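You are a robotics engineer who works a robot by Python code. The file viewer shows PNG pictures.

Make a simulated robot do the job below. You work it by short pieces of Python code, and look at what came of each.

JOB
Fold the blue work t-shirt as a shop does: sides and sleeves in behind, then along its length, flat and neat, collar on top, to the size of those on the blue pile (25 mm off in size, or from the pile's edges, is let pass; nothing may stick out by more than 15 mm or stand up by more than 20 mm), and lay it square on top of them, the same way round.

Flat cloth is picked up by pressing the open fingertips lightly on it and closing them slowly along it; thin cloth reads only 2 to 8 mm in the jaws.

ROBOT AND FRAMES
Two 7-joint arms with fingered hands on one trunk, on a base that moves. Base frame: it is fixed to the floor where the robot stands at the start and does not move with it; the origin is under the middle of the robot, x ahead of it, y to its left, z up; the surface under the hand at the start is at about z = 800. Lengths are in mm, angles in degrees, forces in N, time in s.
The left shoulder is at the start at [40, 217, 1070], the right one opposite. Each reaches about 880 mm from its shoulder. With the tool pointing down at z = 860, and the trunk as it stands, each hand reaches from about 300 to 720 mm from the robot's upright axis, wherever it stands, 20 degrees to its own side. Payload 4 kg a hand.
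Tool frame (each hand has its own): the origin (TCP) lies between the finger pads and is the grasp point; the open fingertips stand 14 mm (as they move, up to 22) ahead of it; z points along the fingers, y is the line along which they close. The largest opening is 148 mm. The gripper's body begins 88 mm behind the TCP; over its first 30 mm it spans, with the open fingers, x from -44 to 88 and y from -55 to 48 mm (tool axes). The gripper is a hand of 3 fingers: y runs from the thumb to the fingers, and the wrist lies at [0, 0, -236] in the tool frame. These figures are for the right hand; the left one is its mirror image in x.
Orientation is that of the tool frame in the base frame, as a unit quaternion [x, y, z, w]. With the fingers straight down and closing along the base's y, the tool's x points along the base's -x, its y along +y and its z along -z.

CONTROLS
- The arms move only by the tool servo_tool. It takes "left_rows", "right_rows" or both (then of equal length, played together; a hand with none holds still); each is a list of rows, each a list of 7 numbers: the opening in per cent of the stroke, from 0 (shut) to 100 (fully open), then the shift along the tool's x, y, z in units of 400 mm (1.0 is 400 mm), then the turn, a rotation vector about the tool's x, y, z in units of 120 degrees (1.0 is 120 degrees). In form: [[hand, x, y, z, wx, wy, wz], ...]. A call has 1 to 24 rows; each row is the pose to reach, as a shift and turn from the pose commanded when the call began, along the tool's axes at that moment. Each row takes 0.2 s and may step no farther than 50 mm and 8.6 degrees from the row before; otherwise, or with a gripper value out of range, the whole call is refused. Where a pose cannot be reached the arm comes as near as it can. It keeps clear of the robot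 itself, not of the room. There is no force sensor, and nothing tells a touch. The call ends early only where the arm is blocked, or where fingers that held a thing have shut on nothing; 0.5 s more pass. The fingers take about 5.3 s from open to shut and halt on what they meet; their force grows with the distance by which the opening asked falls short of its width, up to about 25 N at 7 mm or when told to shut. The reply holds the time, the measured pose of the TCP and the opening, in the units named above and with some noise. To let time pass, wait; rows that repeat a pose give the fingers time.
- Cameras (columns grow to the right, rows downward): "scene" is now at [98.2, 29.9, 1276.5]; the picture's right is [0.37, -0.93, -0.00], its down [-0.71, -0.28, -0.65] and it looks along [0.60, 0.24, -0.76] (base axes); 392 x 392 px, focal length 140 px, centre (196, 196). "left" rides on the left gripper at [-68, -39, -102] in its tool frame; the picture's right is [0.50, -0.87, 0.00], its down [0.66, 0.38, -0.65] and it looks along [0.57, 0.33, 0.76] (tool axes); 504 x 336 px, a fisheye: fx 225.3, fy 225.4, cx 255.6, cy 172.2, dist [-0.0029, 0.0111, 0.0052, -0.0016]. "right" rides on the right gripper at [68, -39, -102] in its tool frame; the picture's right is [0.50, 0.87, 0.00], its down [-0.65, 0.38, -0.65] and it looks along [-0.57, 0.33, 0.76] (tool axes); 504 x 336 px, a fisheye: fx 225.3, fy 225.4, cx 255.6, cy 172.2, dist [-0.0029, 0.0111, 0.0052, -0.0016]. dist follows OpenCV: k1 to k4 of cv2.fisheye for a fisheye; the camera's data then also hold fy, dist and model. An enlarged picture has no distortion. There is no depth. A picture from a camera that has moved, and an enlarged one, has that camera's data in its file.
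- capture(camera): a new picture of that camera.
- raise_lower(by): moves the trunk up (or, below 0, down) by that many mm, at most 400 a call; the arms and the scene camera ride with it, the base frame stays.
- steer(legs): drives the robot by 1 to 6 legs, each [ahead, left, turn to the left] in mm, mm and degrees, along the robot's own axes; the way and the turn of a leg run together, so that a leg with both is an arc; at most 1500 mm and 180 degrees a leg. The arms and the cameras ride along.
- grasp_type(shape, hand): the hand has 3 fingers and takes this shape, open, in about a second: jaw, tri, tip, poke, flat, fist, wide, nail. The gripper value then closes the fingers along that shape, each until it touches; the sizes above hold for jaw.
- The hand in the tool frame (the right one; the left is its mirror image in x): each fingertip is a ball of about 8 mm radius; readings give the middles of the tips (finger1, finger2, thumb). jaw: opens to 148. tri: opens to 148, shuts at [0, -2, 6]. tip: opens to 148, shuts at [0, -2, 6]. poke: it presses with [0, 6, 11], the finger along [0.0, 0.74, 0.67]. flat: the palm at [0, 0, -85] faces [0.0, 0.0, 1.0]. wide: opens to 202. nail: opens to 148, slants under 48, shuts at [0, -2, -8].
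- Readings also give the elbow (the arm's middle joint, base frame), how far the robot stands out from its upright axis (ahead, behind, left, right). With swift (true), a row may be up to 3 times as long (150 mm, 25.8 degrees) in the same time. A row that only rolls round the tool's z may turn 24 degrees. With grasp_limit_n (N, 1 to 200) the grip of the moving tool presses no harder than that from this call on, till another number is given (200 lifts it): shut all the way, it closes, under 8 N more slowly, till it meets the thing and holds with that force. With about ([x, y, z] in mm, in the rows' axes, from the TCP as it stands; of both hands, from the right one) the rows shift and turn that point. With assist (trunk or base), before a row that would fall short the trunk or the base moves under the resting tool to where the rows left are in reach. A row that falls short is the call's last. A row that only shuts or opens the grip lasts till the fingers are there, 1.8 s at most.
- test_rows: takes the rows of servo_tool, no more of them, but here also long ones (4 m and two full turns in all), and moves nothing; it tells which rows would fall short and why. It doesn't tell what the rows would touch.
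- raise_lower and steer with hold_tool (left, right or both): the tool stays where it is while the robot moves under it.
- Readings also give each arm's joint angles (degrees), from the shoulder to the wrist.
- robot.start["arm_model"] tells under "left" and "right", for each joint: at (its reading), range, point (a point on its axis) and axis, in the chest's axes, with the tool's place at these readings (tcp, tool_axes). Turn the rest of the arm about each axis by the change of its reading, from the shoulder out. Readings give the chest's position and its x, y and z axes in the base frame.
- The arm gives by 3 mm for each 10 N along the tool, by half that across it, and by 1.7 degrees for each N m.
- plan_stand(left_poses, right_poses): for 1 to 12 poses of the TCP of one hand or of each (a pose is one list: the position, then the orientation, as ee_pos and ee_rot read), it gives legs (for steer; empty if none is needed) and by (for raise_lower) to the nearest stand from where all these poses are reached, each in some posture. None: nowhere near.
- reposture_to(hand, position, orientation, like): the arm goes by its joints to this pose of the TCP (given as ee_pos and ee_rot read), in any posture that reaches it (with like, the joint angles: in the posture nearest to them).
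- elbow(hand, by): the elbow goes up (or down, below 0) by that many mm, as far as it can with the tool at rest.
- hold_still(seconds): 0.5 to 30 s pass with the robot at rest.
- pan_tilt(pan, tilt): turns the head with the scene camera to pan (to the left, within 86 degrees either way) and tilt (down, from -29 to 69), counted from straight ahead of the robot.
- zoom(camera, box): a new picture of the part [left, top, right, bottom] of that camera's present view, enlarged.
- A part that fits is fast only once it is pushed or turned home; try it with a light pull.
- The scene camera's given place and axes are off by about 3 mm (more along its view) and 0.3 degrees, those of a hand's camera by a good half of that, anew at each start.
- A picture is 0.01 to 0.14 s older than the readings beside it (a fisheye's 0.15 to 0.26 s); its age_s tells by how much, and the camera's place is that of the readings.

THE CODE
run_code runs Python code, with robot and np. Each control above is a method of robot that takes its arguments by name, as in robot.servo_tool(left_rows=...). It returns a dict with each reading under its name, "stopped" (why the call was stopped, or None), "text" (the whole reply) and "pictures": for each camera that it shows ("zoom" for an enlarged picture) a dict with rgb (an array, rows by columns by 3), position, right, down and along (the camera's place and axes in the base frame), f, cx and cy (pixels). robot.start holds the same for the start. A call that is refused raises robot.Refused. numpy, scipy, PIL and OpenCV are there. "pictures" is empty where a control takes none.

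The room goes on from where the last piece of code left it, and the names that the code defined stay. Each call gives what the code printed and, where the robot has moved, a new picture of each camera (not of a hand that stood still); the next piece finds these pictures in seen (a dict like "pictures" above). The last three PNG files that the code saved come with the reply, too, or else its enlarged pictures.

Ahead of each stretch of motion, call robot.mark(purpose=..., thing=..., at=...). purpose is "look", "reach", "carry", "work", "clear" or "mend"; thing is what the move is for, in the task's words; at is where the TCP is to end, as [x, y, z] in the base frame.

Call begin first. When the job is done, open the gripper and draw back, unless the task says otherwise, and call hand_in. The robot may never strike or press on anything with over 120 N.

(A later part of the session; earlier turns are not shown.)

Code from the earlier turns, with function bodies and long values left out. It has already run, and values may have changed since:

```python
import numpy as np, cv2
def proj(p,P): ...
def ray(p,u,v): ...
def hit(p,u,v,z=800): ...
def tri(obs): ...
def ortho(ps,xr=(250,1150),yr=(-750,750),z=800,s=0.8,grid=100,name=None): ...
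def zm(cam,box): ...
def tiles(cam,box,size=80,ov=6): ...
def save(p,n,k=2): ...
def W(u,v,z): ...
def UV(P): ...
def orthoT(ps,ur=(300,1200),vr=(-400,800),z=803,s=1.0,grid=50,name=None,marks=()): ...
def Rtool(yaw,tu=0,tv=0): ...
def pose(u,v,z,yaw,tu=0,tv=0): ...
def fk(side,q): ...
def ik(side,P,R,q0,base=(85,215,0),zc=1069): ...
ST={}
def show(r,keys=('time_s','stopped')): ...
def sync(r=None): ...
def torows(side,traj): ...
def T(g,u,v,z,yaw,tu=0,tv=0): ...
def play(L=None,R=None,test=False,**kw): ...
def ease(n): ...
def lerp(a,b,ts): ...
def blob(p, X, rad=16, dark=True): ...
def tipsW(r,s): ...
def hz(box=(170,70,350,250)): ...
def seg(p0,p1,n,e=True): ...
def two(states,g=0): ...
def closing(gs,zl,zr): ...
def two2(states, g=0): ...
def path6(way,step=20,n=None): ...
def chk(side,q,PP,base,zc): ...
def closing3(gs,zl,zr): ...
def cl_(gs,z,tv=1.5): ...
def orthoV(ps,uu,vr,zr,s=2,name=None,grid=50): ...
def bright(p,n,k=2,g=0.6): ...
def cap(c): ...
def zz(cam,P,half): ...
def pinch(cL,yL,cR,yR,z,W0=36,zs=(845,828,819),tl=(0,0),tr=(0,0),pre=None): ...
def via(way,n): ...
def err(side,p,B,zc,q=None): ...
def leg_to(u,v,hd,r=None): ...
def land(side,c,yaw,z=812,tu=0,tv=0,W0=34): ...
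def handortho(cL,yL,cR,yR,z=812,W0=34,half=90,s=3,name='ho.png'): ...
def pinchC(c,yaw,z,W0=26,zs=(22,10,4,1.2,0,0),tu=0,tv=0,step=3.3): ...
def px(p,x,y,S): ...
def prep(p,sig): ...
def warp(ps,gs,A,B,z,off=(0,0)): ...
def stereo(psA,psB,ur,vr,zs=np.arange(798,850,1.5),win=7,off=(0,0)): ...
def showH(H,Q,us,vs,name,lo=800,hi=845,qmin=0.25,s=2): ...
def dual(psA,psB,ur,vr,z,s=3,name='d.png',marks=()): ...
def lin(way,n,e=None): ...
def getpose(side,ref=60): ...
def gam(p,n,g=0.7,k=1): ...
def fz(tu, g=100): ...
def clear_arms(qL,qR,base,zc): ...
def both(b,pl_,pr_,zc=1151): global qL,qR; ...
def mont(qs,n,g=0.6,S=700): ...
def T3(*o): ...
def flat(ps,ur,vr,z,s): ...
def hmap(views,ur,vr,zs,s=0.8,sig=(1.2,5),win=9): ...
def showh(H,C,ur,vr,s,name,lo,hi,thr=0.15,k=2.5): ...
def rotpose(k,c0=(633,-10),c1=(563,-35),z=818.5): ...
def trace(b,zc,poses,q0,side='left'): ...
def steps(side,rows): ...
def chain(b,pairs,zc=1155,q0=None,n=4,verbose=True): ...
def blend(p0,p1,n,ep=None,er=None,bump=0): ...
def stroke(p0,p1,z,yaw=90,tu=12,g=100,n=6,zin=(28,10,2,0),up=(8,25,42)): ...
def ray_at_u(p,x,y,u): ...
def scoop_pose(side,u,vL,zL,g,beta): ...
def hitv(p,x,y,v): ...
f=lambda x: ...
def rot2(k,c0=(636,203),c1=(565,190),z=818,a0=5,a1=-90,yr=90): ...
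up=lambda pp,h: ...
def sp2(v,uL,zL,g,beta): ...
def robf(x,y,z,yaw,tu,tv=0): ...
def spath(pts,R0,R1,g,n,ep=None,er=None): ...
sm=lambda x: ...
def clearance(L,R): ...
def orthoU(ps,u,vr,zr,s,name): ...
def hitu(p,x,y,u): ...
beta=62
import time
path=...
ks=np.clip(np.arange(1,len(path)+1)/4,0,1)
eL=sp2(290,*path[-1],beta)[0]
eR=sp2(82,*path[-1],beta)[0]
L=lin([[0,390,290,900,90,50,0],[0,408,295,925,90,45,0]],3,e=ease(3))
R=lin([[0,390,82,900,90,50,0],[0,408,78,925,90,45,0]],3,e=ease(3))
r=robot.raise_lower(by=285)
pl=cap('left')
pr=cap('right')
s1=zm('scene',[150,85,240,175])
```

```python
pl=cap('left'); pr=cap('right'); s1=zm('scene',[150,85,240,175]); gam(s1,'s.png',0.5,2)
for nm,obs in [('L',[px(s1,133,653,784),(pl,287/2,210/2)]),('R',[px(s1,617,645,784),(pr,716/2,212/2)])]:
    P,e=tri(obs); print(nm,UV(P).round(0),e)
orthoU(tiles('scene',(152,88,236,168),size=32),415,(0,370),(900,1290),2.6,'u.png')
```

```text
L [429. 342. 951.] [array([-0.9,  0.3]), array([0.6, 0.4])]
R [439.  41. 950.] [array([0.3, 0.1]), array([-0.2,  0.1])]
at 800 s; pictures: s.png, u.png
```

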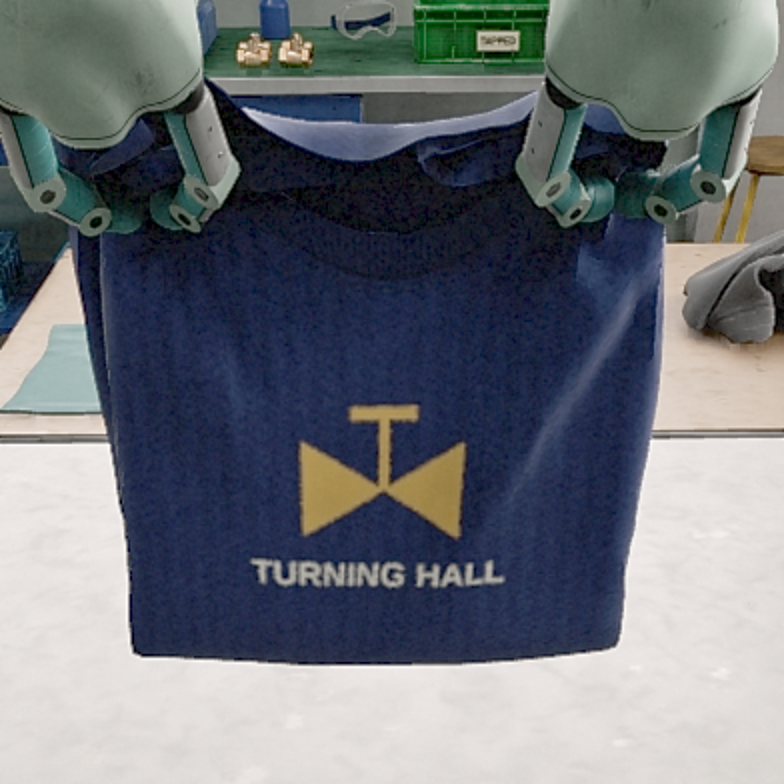

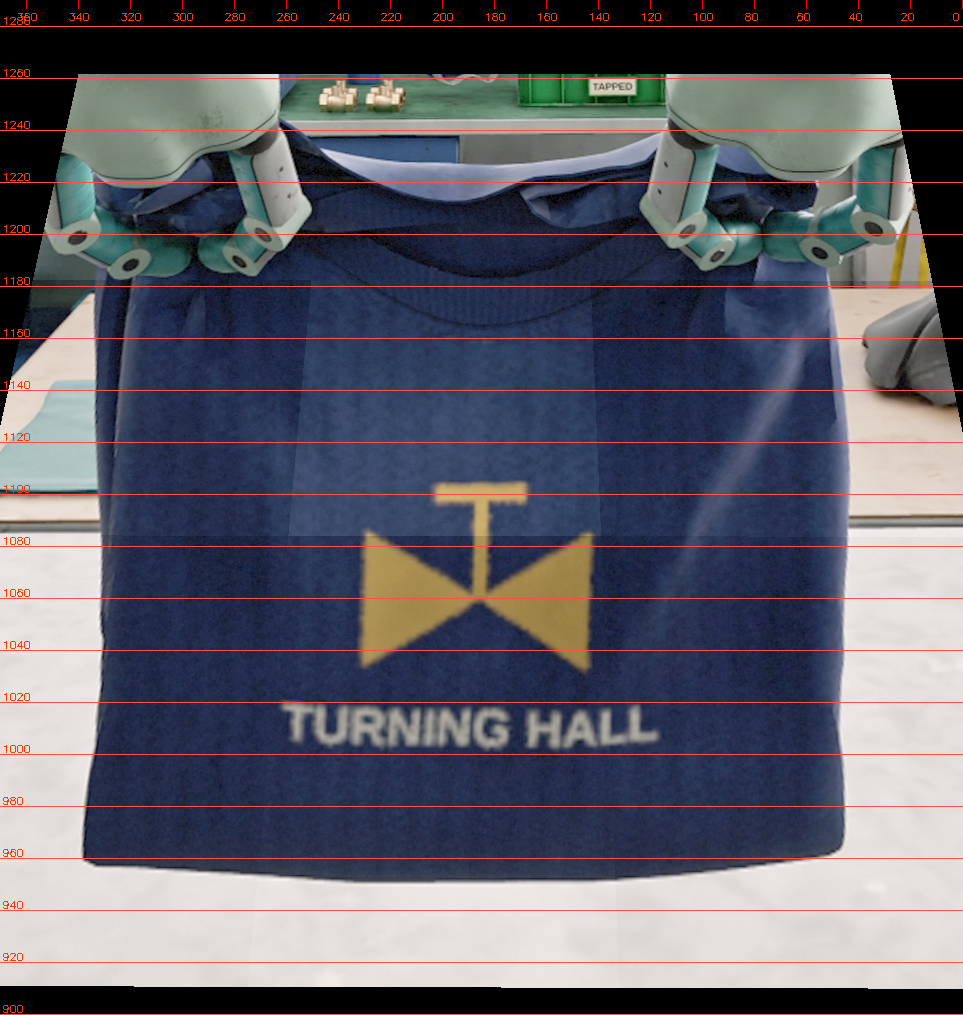

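```python
def sym(u,z,tu,vc=-521,hw=108.5): return ((u,vc+hw,z,90,tu,0),(u,vc-hw,z,90,tu,0))
r=ST['r']; q=(np.array(r['left_joint angles']),np.array(r['right_joint angles']))
for bu in (-290,-200,-100,0,88):
    q=chain((bu,-525,0),[sym(465,1208,45)],zc=1137,q0=q)
chain((88,-525,0),[sym(465,1208,45),sym(460,1110,38),sym(540,1060,28),sym(640,975,16),sym(748,895,6),sym(790,897,15),sym(830,905,25)],zc=1137,q0=q)
```

```text
(-290, -525, 0) [ 465. -412. 1208.] [ 123.   11. -115.   53. -103.   72.   23.] 0.0 [ 122.   10. -114.   52. -104.   73.   23.] 0.0 clear 217
(-200, -525, 0) [ 465. -412. 1208.] [ 132.   21. -116.   83. -110.   74.   42.] 0.0 [ 131.   20. -114.   83. -111.   76.   42.] 0.0 clear 217
(-100, -525, 0) [ 465. -412. 1208.] [ 141.   27. -115.  106. -114.   80.   56.] 0.0 [ 140.   26. -113.  106. -115.   81.   56.] 0.0 clear 217
(0, -525, 0) [ 465. -412. 1208.] [ 149.   31. -111.  124. -112.   86.   66.] 0.0 [ 148.   29. -109.  123. -113.   87.   66.] 0.0 clear 217
(88, -525, 0) [ 465. -412. 1208.] [ 156.   32. -104.  136. -105.   90.   74.] 0.0 [ 155.   30. -102.  135. -106.   92.   74.] 0.0 clear 217
(88, -525, 0) [ 465. -412. 1208.] [ 156.   32. -104.  136. -105.   90.   74.] 0.0 [ 155.   30. -102.  135. -106.   92.   74.] 0.0 clear 217
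(88, -525, 0) [ 460. -412. 1110.] [ 105.   25.  -61.  142. -159.  162.   41.] 11.7 [ 168.   14. -134.  142.  -96.   49.   96.] 9.0 clear 206
(88, -525, 0) [ 540. -412. 1060.] [  92.   29.  -64.  129. -161.  149.   31.] 0.0 [ 152.   14. -140.  128.  -93.   46.   82.] 0.0 clear 217
(88, -525, 0) [ 640. -412.  975.] [  81.   26.  -66.  101. -160.  135.   18.] 0.0 [ 130.   13. -141.  100.  -81.   52.   53.] 0.0 clear 217
(88, -525, 0) [ 748. -412.  895.] [  80.   11.  -66.   54. -155.  119.   -3.] 0.0 [ 106.    5. -137.   53.  -70.   73.   13.] 0.0 clear 217
(88, -525, 0) [ 790. -412.  897.] [  78.   10.  -63.   51. -159.  109.    0.] 0.0 [ 104.    4. -137.   50.  -73.   65.   18.] 0.0 clear 217
(88, -525, 0) [ 830. -412.  905.] [  77.    9.  -60.   50. -162.   98.    4.] 0.0 [ 104.    4. -138.   49.  -77.   55.   25.] 0.0 clear 217
at 800 s; pictures: none, as the robot has not moved
```

```python
r=robot.steer(legs=[leg_to(-300,-525,0)]); show(r); sync()
time.sleep(0.5)
s1=zm('scene',[140,85,255,200]); gam(s1,'s.png',0.55,2)
```

```text
t 804.6 stopped None base [-307. -527.] -4.9 chest z 1136.6
left uvz [ 451.9 -417.4 1209.2] w 10.1 tips [[-8.4, 7.4, 4.9], [10.8, 6.9, 4.4], [-0.3, -10.1, 3.7]] q [123.8, 11.5, -115.0, 53.9, -103.3, 72.1, 23.3]
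right uvz [ 451.  -634.6 1209.2] w 15.1 tips [[5.9, 6.2, 2.8], [-7.1, 7.9, 2.1], [0.0, -11.7, 4.1]] q [122.9, 9.4, -113.6, 51.8, -104.3, 73.3, 22.9]
at 805 s; pictures: scene, right, left, s.png
```

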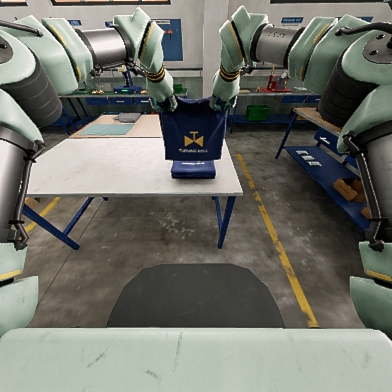

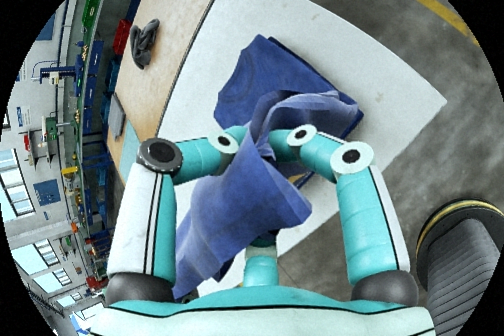

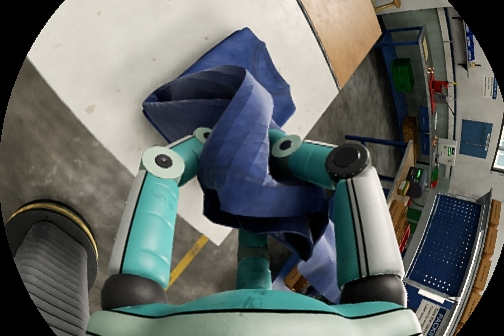

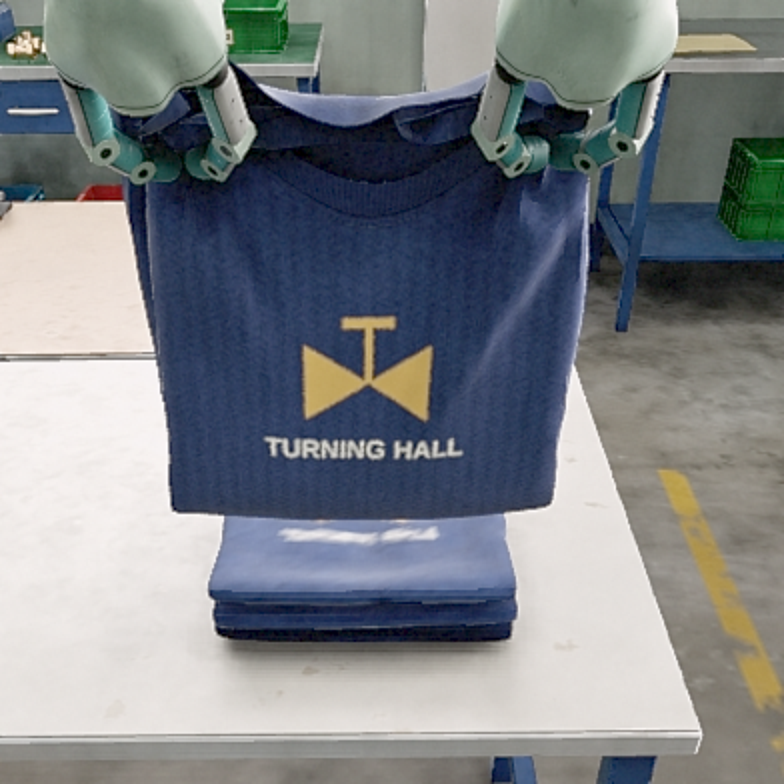

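```python
s2=zm('scene',[166,150,222,186]); r2=zm('right',[200,15,380,150]); l2=zm('left',[130,10,310,145])
print(s2['rgb'].shape,r2['rgb'].shape)
gam(s2,'s.png',0.5,2); gam(r2,'r.png',0.5,2); gam(l2,'l.png',0.5,2)
```

```text
(392, 392, 3) (504, 504, 3)
at 805 s; pictures: s.png, r.png, l.png
```

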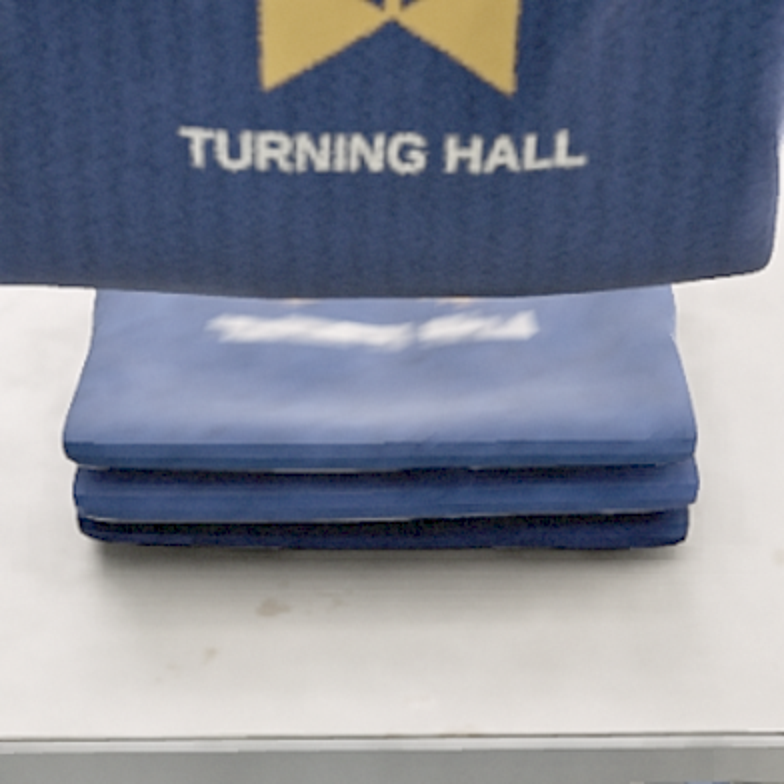

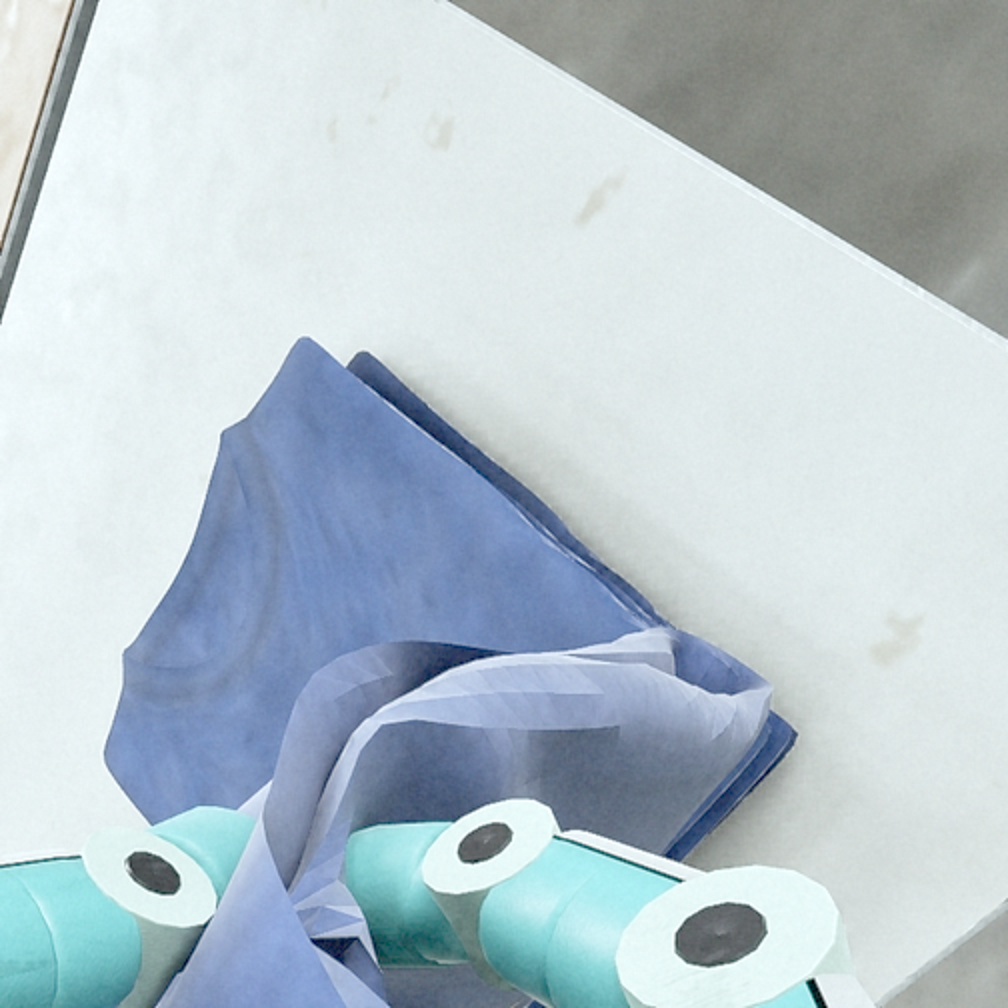

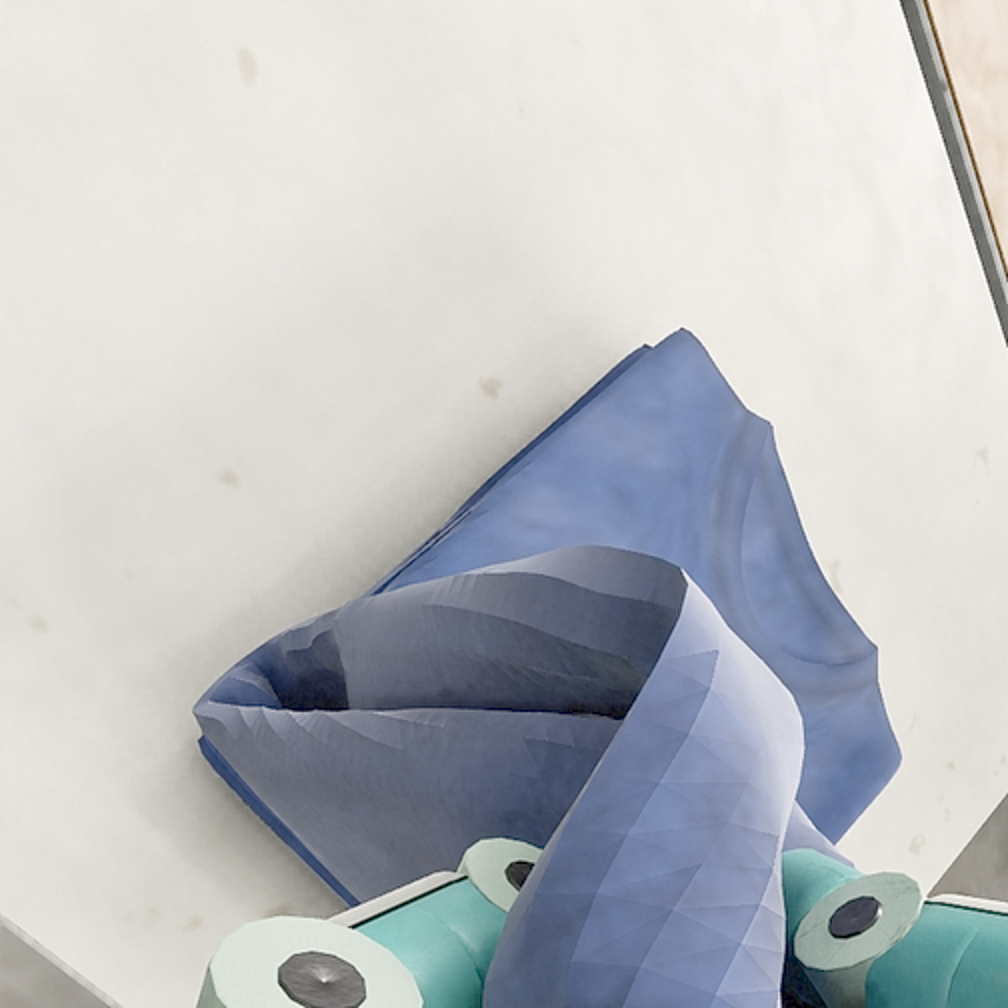

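```python
for nm,obs in [('farL',[px(l2,684,329,1008),px(r2,104,762,1008)]),('farR',[px(l2,901,760,1008),px(r2,305,337,1008)]),('tipL',[px(l2,772,425,1008),px(r2,123,655,1008)]),('tipR',[px(l2,878,648,1008),px(r2,223,434,1008)]),
   ('2nd nearR',[px(r2,797,733,1008),px(s2,699,492,784)]),('2nd nearL',[px(l2,199,742,1008),px(s2,74,492,784)]),('pkL',[px(l2,193,712,1008),px(zm('scene',[140,85,255,200]),171,510,784)]),('pkR',[px(r2,771,690,1008),px(s2,770,265,784)])]:
    P,e=tri(obs); print(nm,UV(P).round(0),e)
for z in (850,856): print('top near',UV(hit(*px(s2,63,445,784),z)).round(0),UV(hit(*px(s2,697,442,784),z)).round(0))
print('table edge',UV(hit(*px(s2,392,738,784),800)).round(0))
```

```text
farL [ 813. -375.  849.] [array([ 0.1, -0.1]), array([0.1, 0.1])]
farR [ 815. -655.  849.] [array([-0.2,  0.2]), array([-0.3, -0.1])]
tipL [ 844. -440.  842.] [array([-0.4,  0.3]), array([-0.3, -0.1])]
tipR [ 848. -588.  840.] [array([-0.4,  0.2]), array([-0.4, -0.2])]
2nd nearR [ 483. -655.  840.] [array([-1.3,  0.8]), array([1.2, 0.3])]
2nd nearL [ 483. -384.  841.] [array([4.1, 2.4]), array([-3.9,  1.1])]
pkL [ 470. -367.  953.] [array([3.3, 2. ]), array([-1.3,  0.3])]
pkR [ 481. -671.  950.] [array([-1.1,  0.8]), array([0.9, 0.2])]
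top near [ 506. -381.  850.] [ 506. -655.  850.]
top near [ 498. -382.  856.] [ 497. -653.  856.]
table edge [ 374. -522.  800.]
at 805 s; pictures: 1912_zoom.png
```

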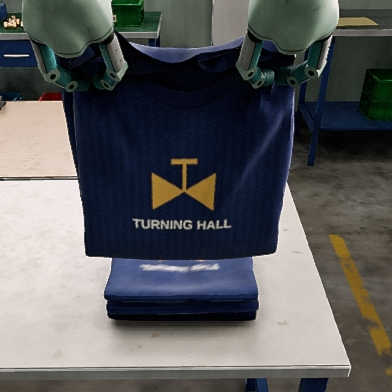

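```python
r=robot.steer(legs=[leg_to(70,-522,0)],hold_tool='both'); show(r); sync()
print(getpose('left',90),getpose('right',90))
```

```text
t 813.0 stopped None base [  74.5 -519.5] -4.7 chest z 1136.9
left uvz [ 450.1 -415.  1209.1] w 10.1 tips [[-8.4, 7.4, 4.9], [10.8, 6.9, 4.4], [-0.3, -10.1, 3.7]] q [157.1, 31.0, -104.5, 135.3, -105.0, 89.5, 74.2]
right uvz [ 449.9 -631.9 1209.6] w 15.1 tips [[5.9, 6.2, 2.8], [-7.1, 7.9, 2.1], [0.0, -11.7, 4.1]] q [156.2, 30.9, -103.4, 135.0, -105.6, 90.4, 73.7]
[np.float64(450.11915871259146), np.float64(-415.0134370835105), np.float64(1209.1), np.float64(90.11545513752202), np.float64(45.180283173860836), np.float64(0.1605759398033663)] [np.float64(449.88659746481864), np.float64(-631.8616695302289), np.float64(1209.6), np.float64(89.91675219491657), np.float64(45.21630277331766), np.float64(-0.09749987343627307)]
at 813 s; pictures: scene
```

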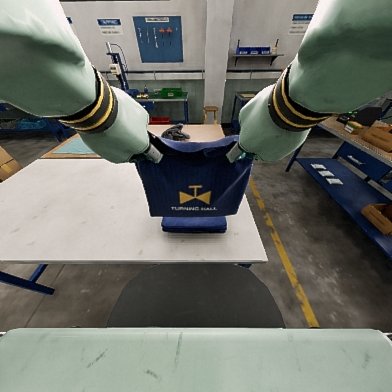

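```python
robot.mark(purpose='carry',thing='folded shirt: lay it on the blue pile',at=[float(x) for x in W(741,-412,896)])
def symrows(way,n,vc=-520,hw=108.5,g=0,start=None):
    wl=[[g,u,vc+hw,z,90,tu,0] for u,z,tu in way]; wr=[[g,u,vc-hw,z,90,tu,0] for u,z,tu in way]
    if start: wl[0]=[g]+list(getpose('left',90)); wr[0]=[g]+list(getpose('right',90))
    return via(wl,n),via(wr,n)
L,R=symrows([(450,1209,45),(455,1165,33),(463,1126,25),(480,1117,23),(515,1108,21)],14,start=True)
print(steps('left',L),steps('right',R)); play(L,R,test=True)
L2,R2=symrows([(515,1108,21),(565,1072,18),(625,1015,14),(685,955,10),(725,915,8),(741,896,7)],9)
play(L+L2,R+R2,test=True)
```

```text
[13.5  2.8] [13.5  2.8]
every row is in reach
left fingertips at the last pose, as now bent (base frame): [[475.0, -443.0, 1100.0], [474.0, -462.0, 1101.0], [491.0, -453.0, 1108.0]]
right fingertips at the last pose, as now bent (base frame): [[457.0, -675.0, 1103.0], [457.0, -661.0, 1102.0], [475.0, -669.0, 1108.0]]
every row is in reach
left fingertips at the last pose, as now bent (base frame): [[699.0, -462.0, 890.0], [698.0, -481.0, 890.0], [716.0, -472.0, 893.0]]
right fingertips at the last pose, as now bent (base frame): [[681.0, -693.0, 892.0], [681.0, -679.0, 892.0], [700.0, -687.0, 893.0]]
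at 813 s; pictures: scene
```

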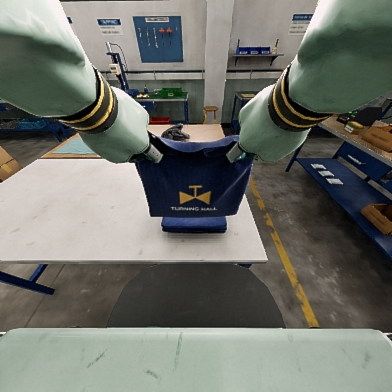

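```python
r=play(L,R)
s1=zm('scene',[145,150,250,255]); gam(s1,'s.png',0.5,2)
r2=zm('right',[200,20,420,240]); l2=zm('left',[90,20,310,240]); mont([l2,r2],'a.png',0.45,700)
```

```text
t 816.4 stopped None base [  74.4 -519.5] -4.7 chest z 1136.8
left uvz [ 515.5 -411.6 1107.7] w 9.9 tips [[-8.6, 9.5, 5.5], [10.8, 6.9, 4.4], [-0.3, -10.1, 3.7]] q [136.1, 30.5, -109.0, 119.6, -100.3, 89.5, 57.1]
right uvz [ 515.3 -628.3 1108. ] w 15.3 tips [[5.9, 6.2, 2.8], [-7.1, 7.9, 2.1], [0.0, -11.7, 4.1]] q [137.0, 28.9, -110.1, 119.1, -98.8, 87.4, 58.1]
TEXT ["left joints allow a turn about the tool's z of: [230.0, -120.0]", "right joints allow a turn about the tool's z of: [120.0, -230.0]"]
at 817 s; pictures: scene, right, left, s.png, a.png
```

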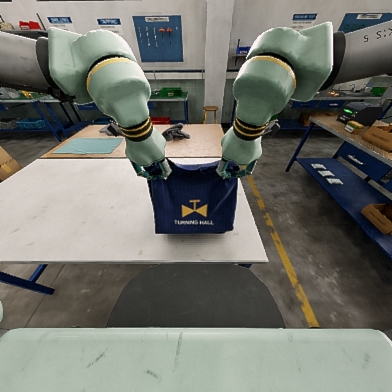

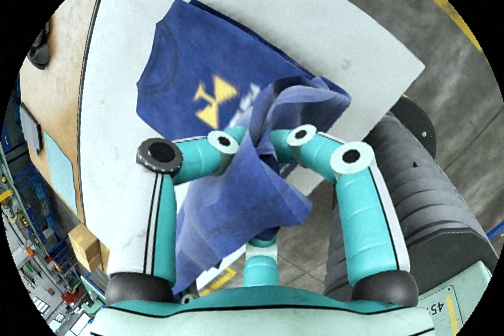

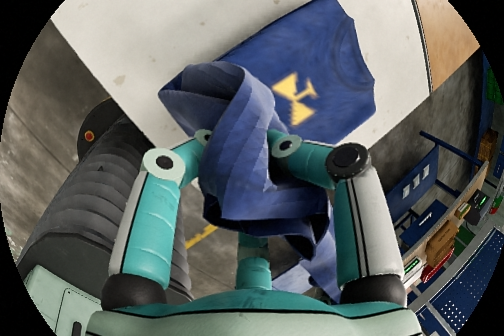

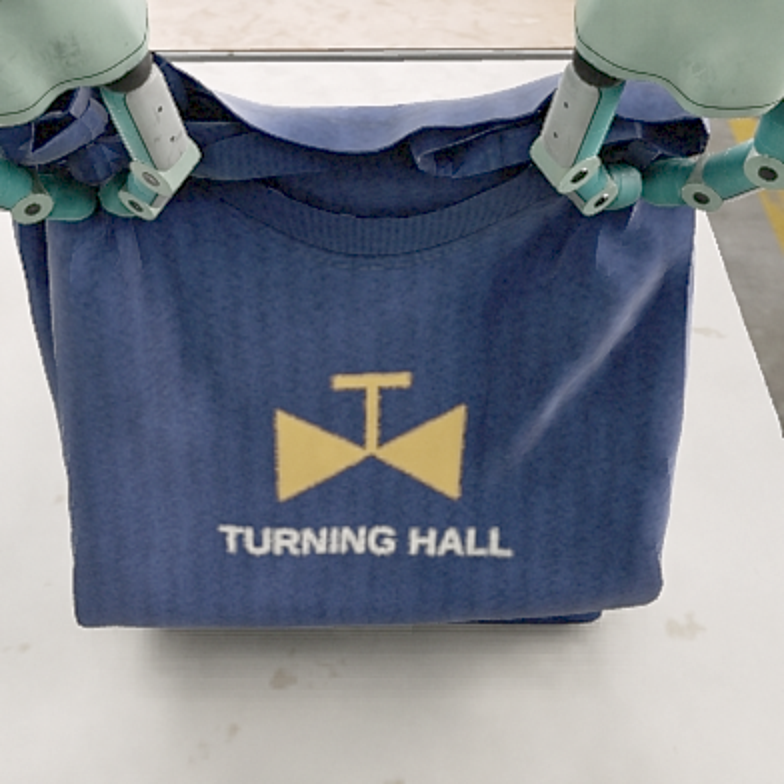

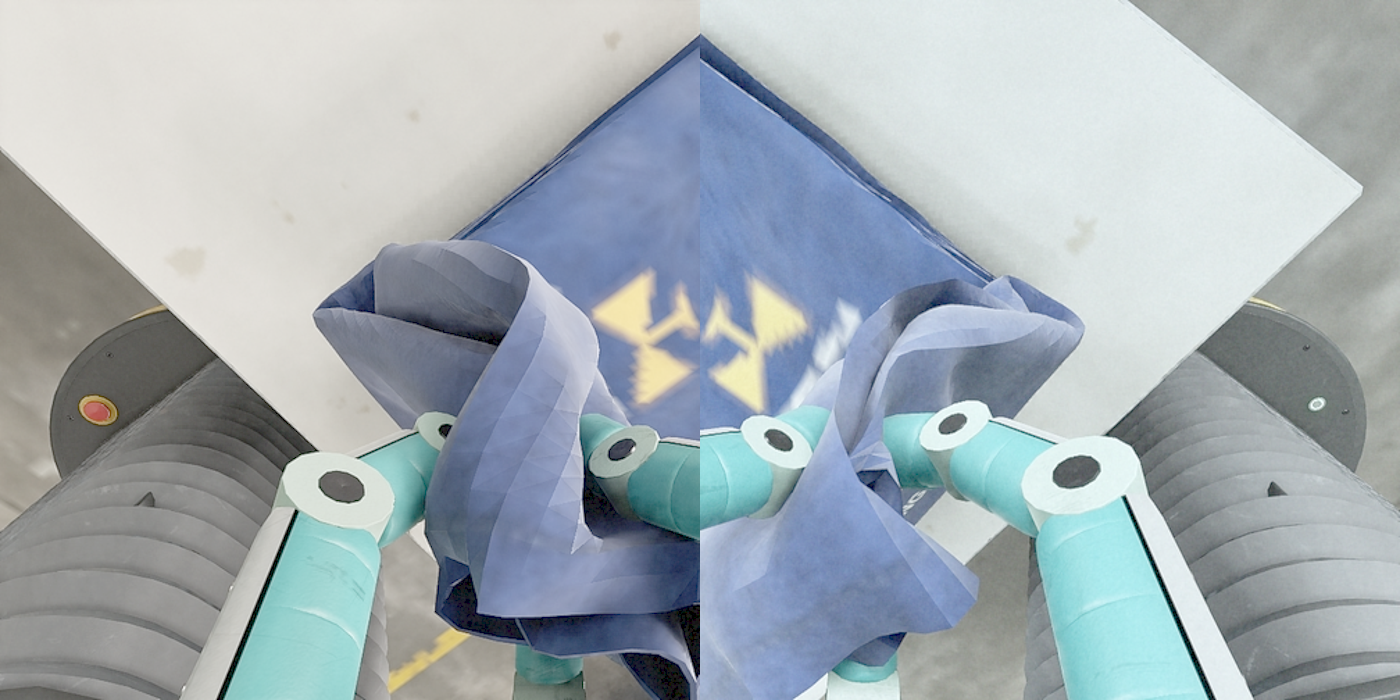

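```python
for nm,obs in [('pkL',[px(l2,313,315,700),px(s1,77,625,784)]),('pkR',[px(r2,384,328,700),px(s1,662,595,784)])]:
    P,e=tri(obs); print(nm,UV(P).round(0),e)
```

```text
pkL [ 456. -365.  862.] [array([2.9, 1.4]), array([-2.3,  0.9])]
pkR [ 458. -668.  887.] [array([-1.9,  0.9]), array([1.4, 0.6])]
at 817 s; pictures: none, as the robot has not moved
```

```python
L,R=symrows([(515,1108,21),(565,1072,18),(625,1015,14),(685,955,10),(720,918,8),(735,898,7)],18)
r=play(L,R)
ps=tiles('scene',(145,150,250,250),size=40)
orthoT(ps,(430,880),(-720,-320),z=885,s=2.2,name='o.png')
pl=cap('left'); pr=cap('right'); gam(pl,'l.png',0.5,2); gam(pr,'r.png',0.5,2)
```

```text
t 820.9 stopped None base [  74.4 -519.5] -4.7 chest z 1136.0
left uvz [ 735.7 -412.5  899.7] w 10.1 tips [[-7.2, 9.1, 4.8], [10.8, 6.9, 4.4], [-0.3, -10.1, 3.7]] q [101.2, 11.1, -118.0, 55.5, -94.6, 83.2, 16.1]
right uvz [ 734.9 -627.9  898.2] w 15.3 tips [[5.9, 6.2, 2.8], [-7.1, 7.9, 2.1], [0.0, -11.7, 4.1]] q [101.4, 9.7, -119.1, 54.8, -92.9, 82.3, 16.3]
TEXT ["left joints allow a turn about the tool's z of: [180.0, -160.0]", "right joints allow a turn about the tool's z of: [150.0, -180.0]"]
at 823 s; pictures: scene, right, left, o.png, l.png, r.png
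```

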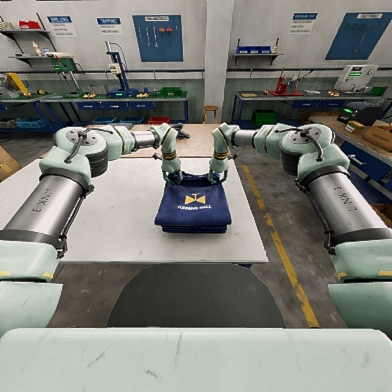

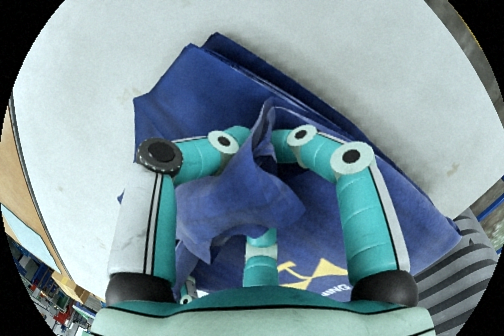

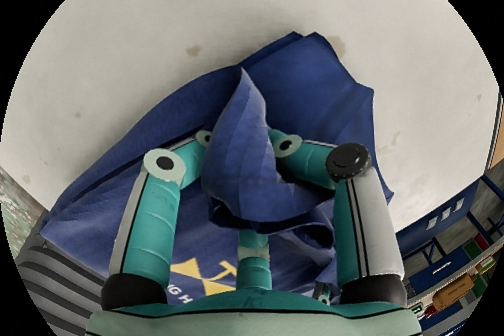

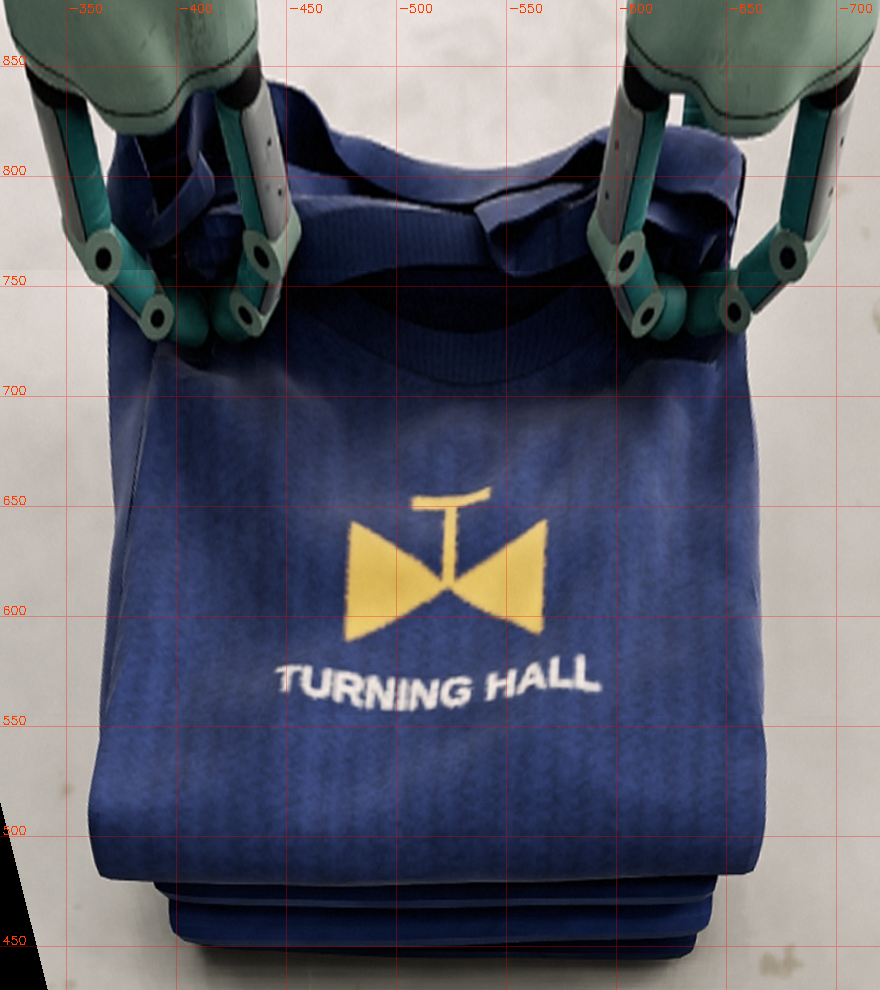

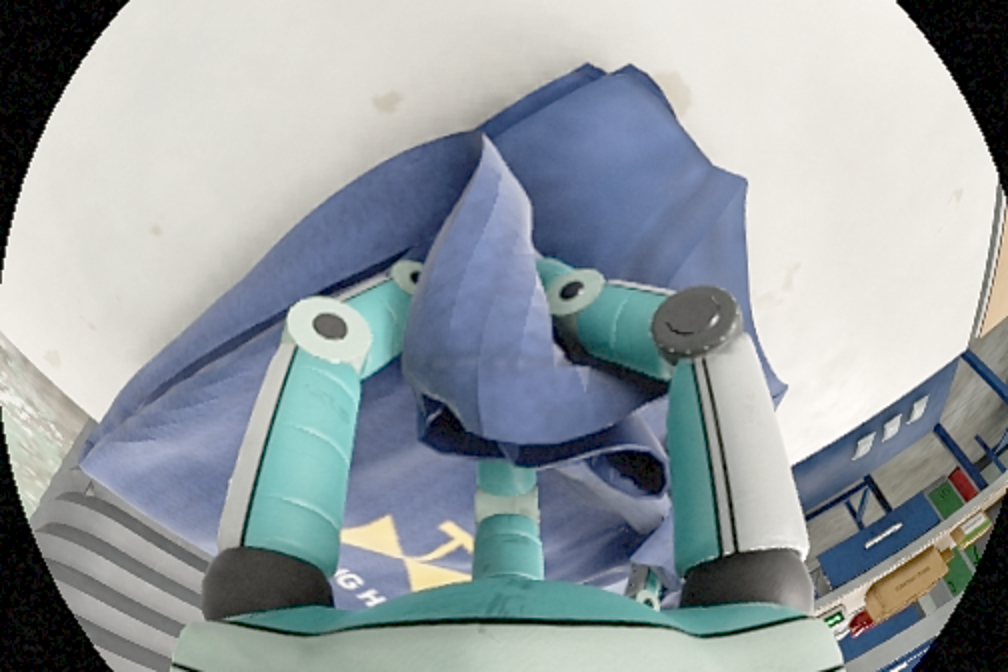

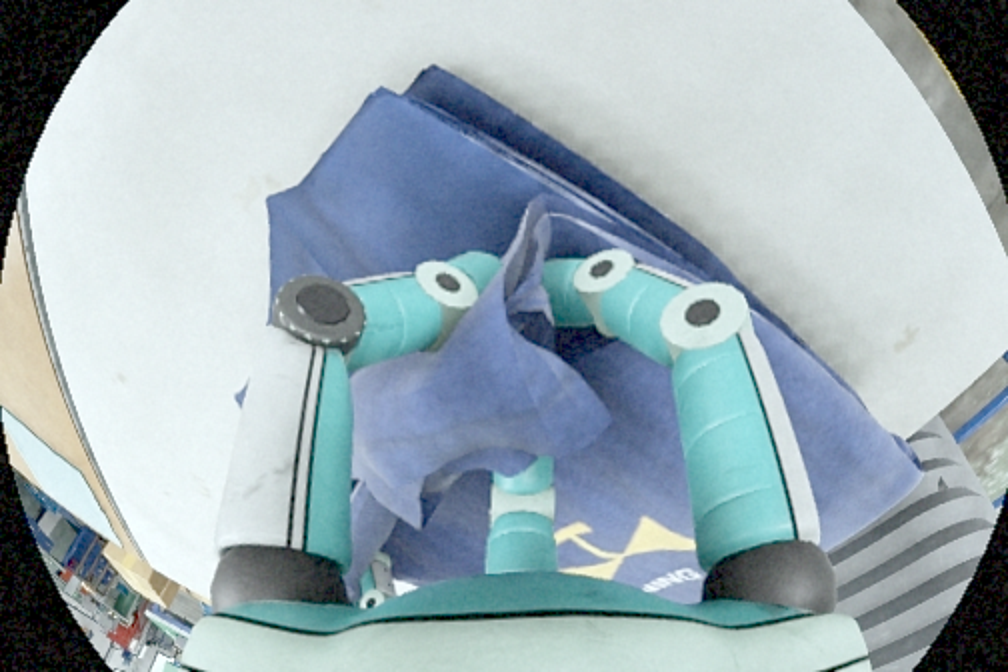

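```python
robot.mark(purpose='clear',thing='folded shirt: let the collar end fall flat',at=[float(x) for x in W(835,-412,915)])
way=[(0,739,895,7),(0,742,893,7),(4,744,893,7),(8,746,894,7),(12,748,895,8),(16,751,897,9),(20,755,899,10),(24,760,901,11),(28,767,903,13),(31,776,905,15),(33,787,906,18),(34,799,906,21),(34,811,905,24),(34,823,905,27),(34,833,907,29),(34,840,915,31)]
L=[T(g,u,-411.5,z,90,tu,0) for g,u,z,tu in way]; R=[T(g,u,-628.5,z,90,tu,0) for g,u,z,tu in way]
play(L,R,test=True)
```

```text
every row is in reach
left fingertips at the last pose, as now bent (base frame): [[800.0, -472.0, 906.0], [800.0, -489.0, 907.0], [815.0, -480.0, 917.0]]
right fingertips at the last pose, as now bent (base frame): [[782.0, -701.0, 909.0], [782.0, -687.0, 909.0], [798.0, -695.0, 917.0]]
at 824 s; pictures: scene
```

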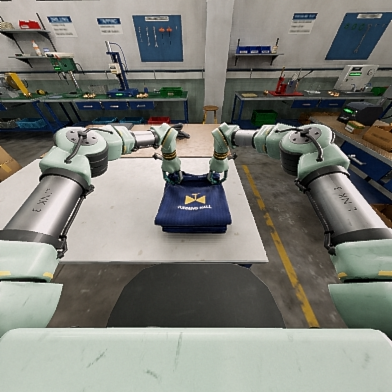

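```python
r=play(L[:10],R[:10]); time.sleep(0.4)
ps=tiles('scene',(145,150,250,250),size=40)
orthoT(ps,(430,880),(-720,-320),z=885,s=2.2,name='o.png')
pl=cap('left'); pr=cap('right'); gam(pl,'l.png',0.5,2); gam(pr,'r.png',0.5,2)
```

```text
t 829.0 stopped None base [  74.4 -519.5] -4.7 chest z 1135.9
left uvz [ 777.7 -412.   904.7] w 38.5 tips [[-19.9, 11.2, 2.4], [13.2, 7.7, 0.9], [0.1, -19.0, 1.7]] q [100.0, 9.6, -117.3, 50.6, -97.2, 76.9, 17.5]
right uvz [ 777.1 -627.6  904.1] w 42.4 tips [[26.0, 15.0, 7.2], [-26.6, 15.2, 6.5], [-0.2, -29.1, 6.1]] q [100.1, 7.9, -118.5, 49.4, -95.4, 76.4, 17.6]
TEXT ["left joints allow a turn about the tool's z of: [180.0, -160.0]", "right joints allow a turn about the tool's z of: [150.0, -180.0]"]
at 830 s; pictures: scene, right, left, o.png, l.png, r.png
```

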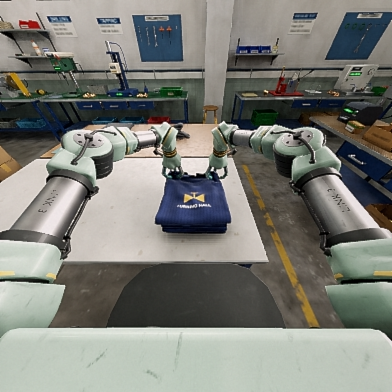

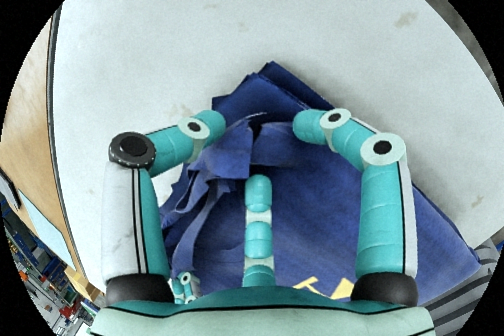

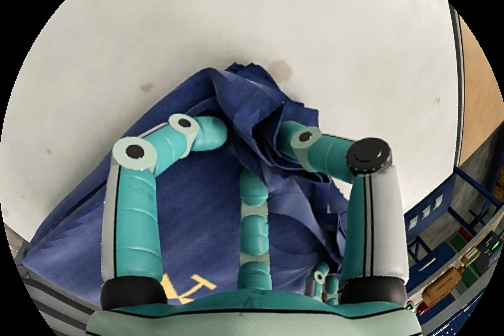

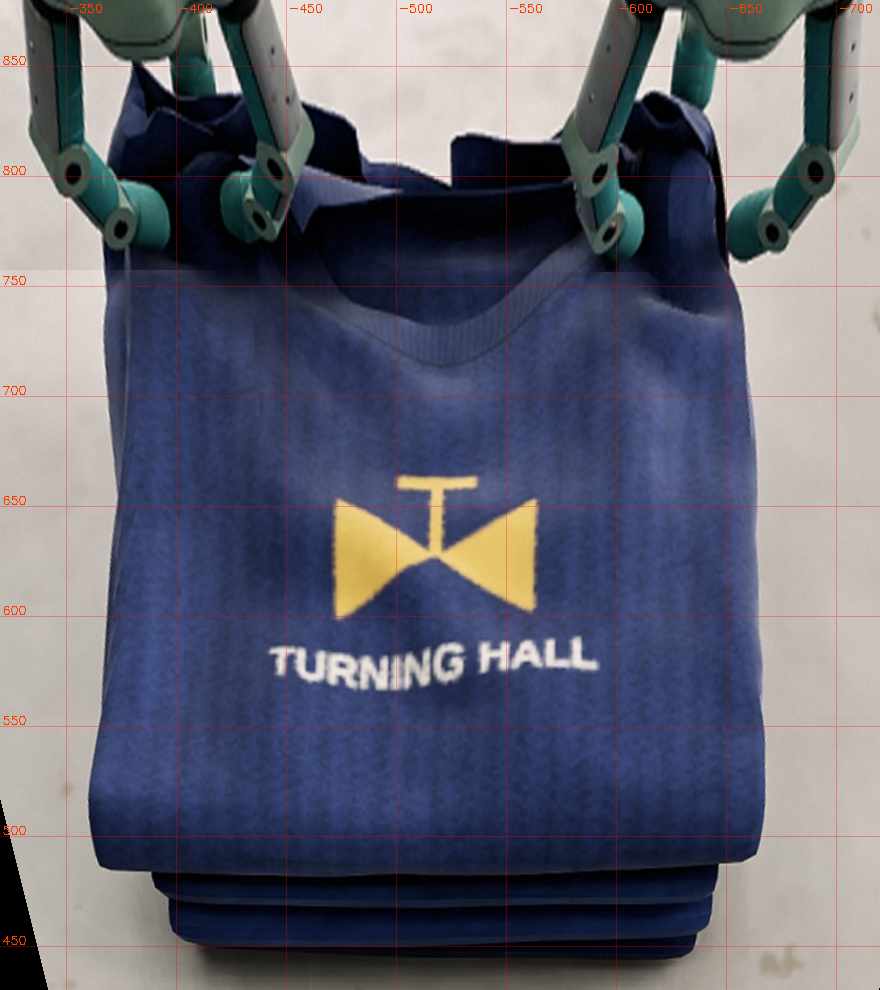

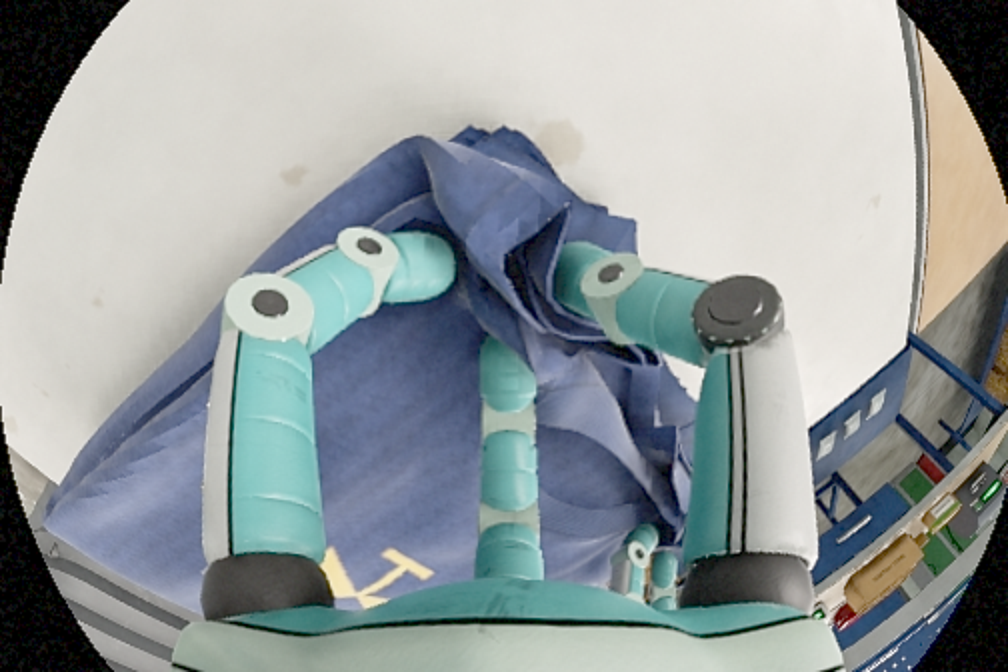

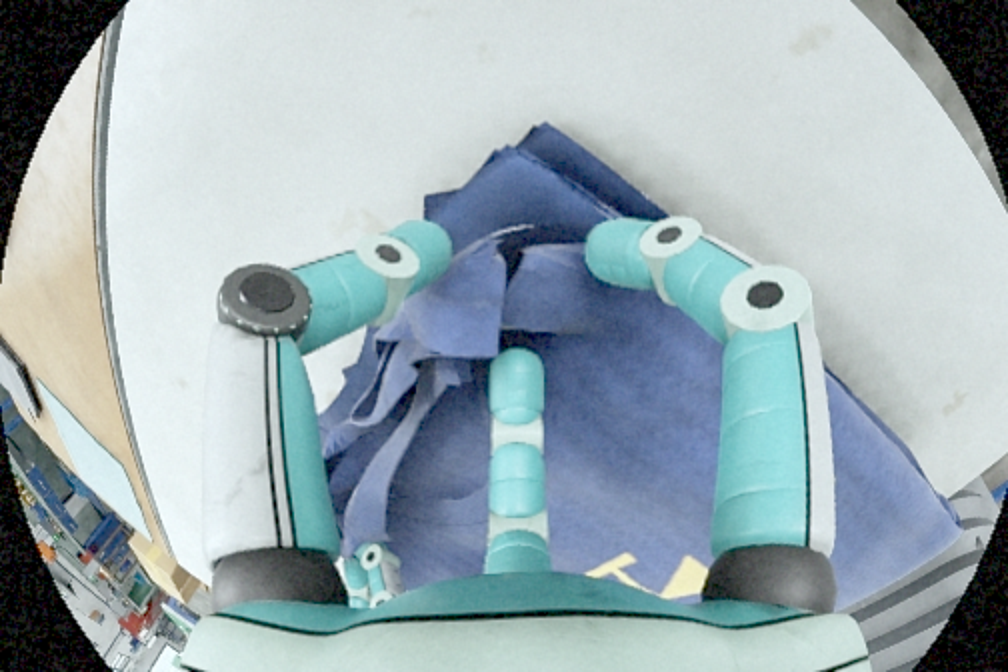

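```python
l1=zm('left',[160,40,370,250]); r1=zm('right',[150,70,350,270]); mont([l1,r1],'a.png',0.45,700)
s1=zm('scene',[158,150,234,190]); gam(s1,'s.png',0.45,2)
rr=robot.capture(camera='scene'); print(rr['text'][:900])
```

```text
taken
at 830 s; pictures: a.png, s.png
```

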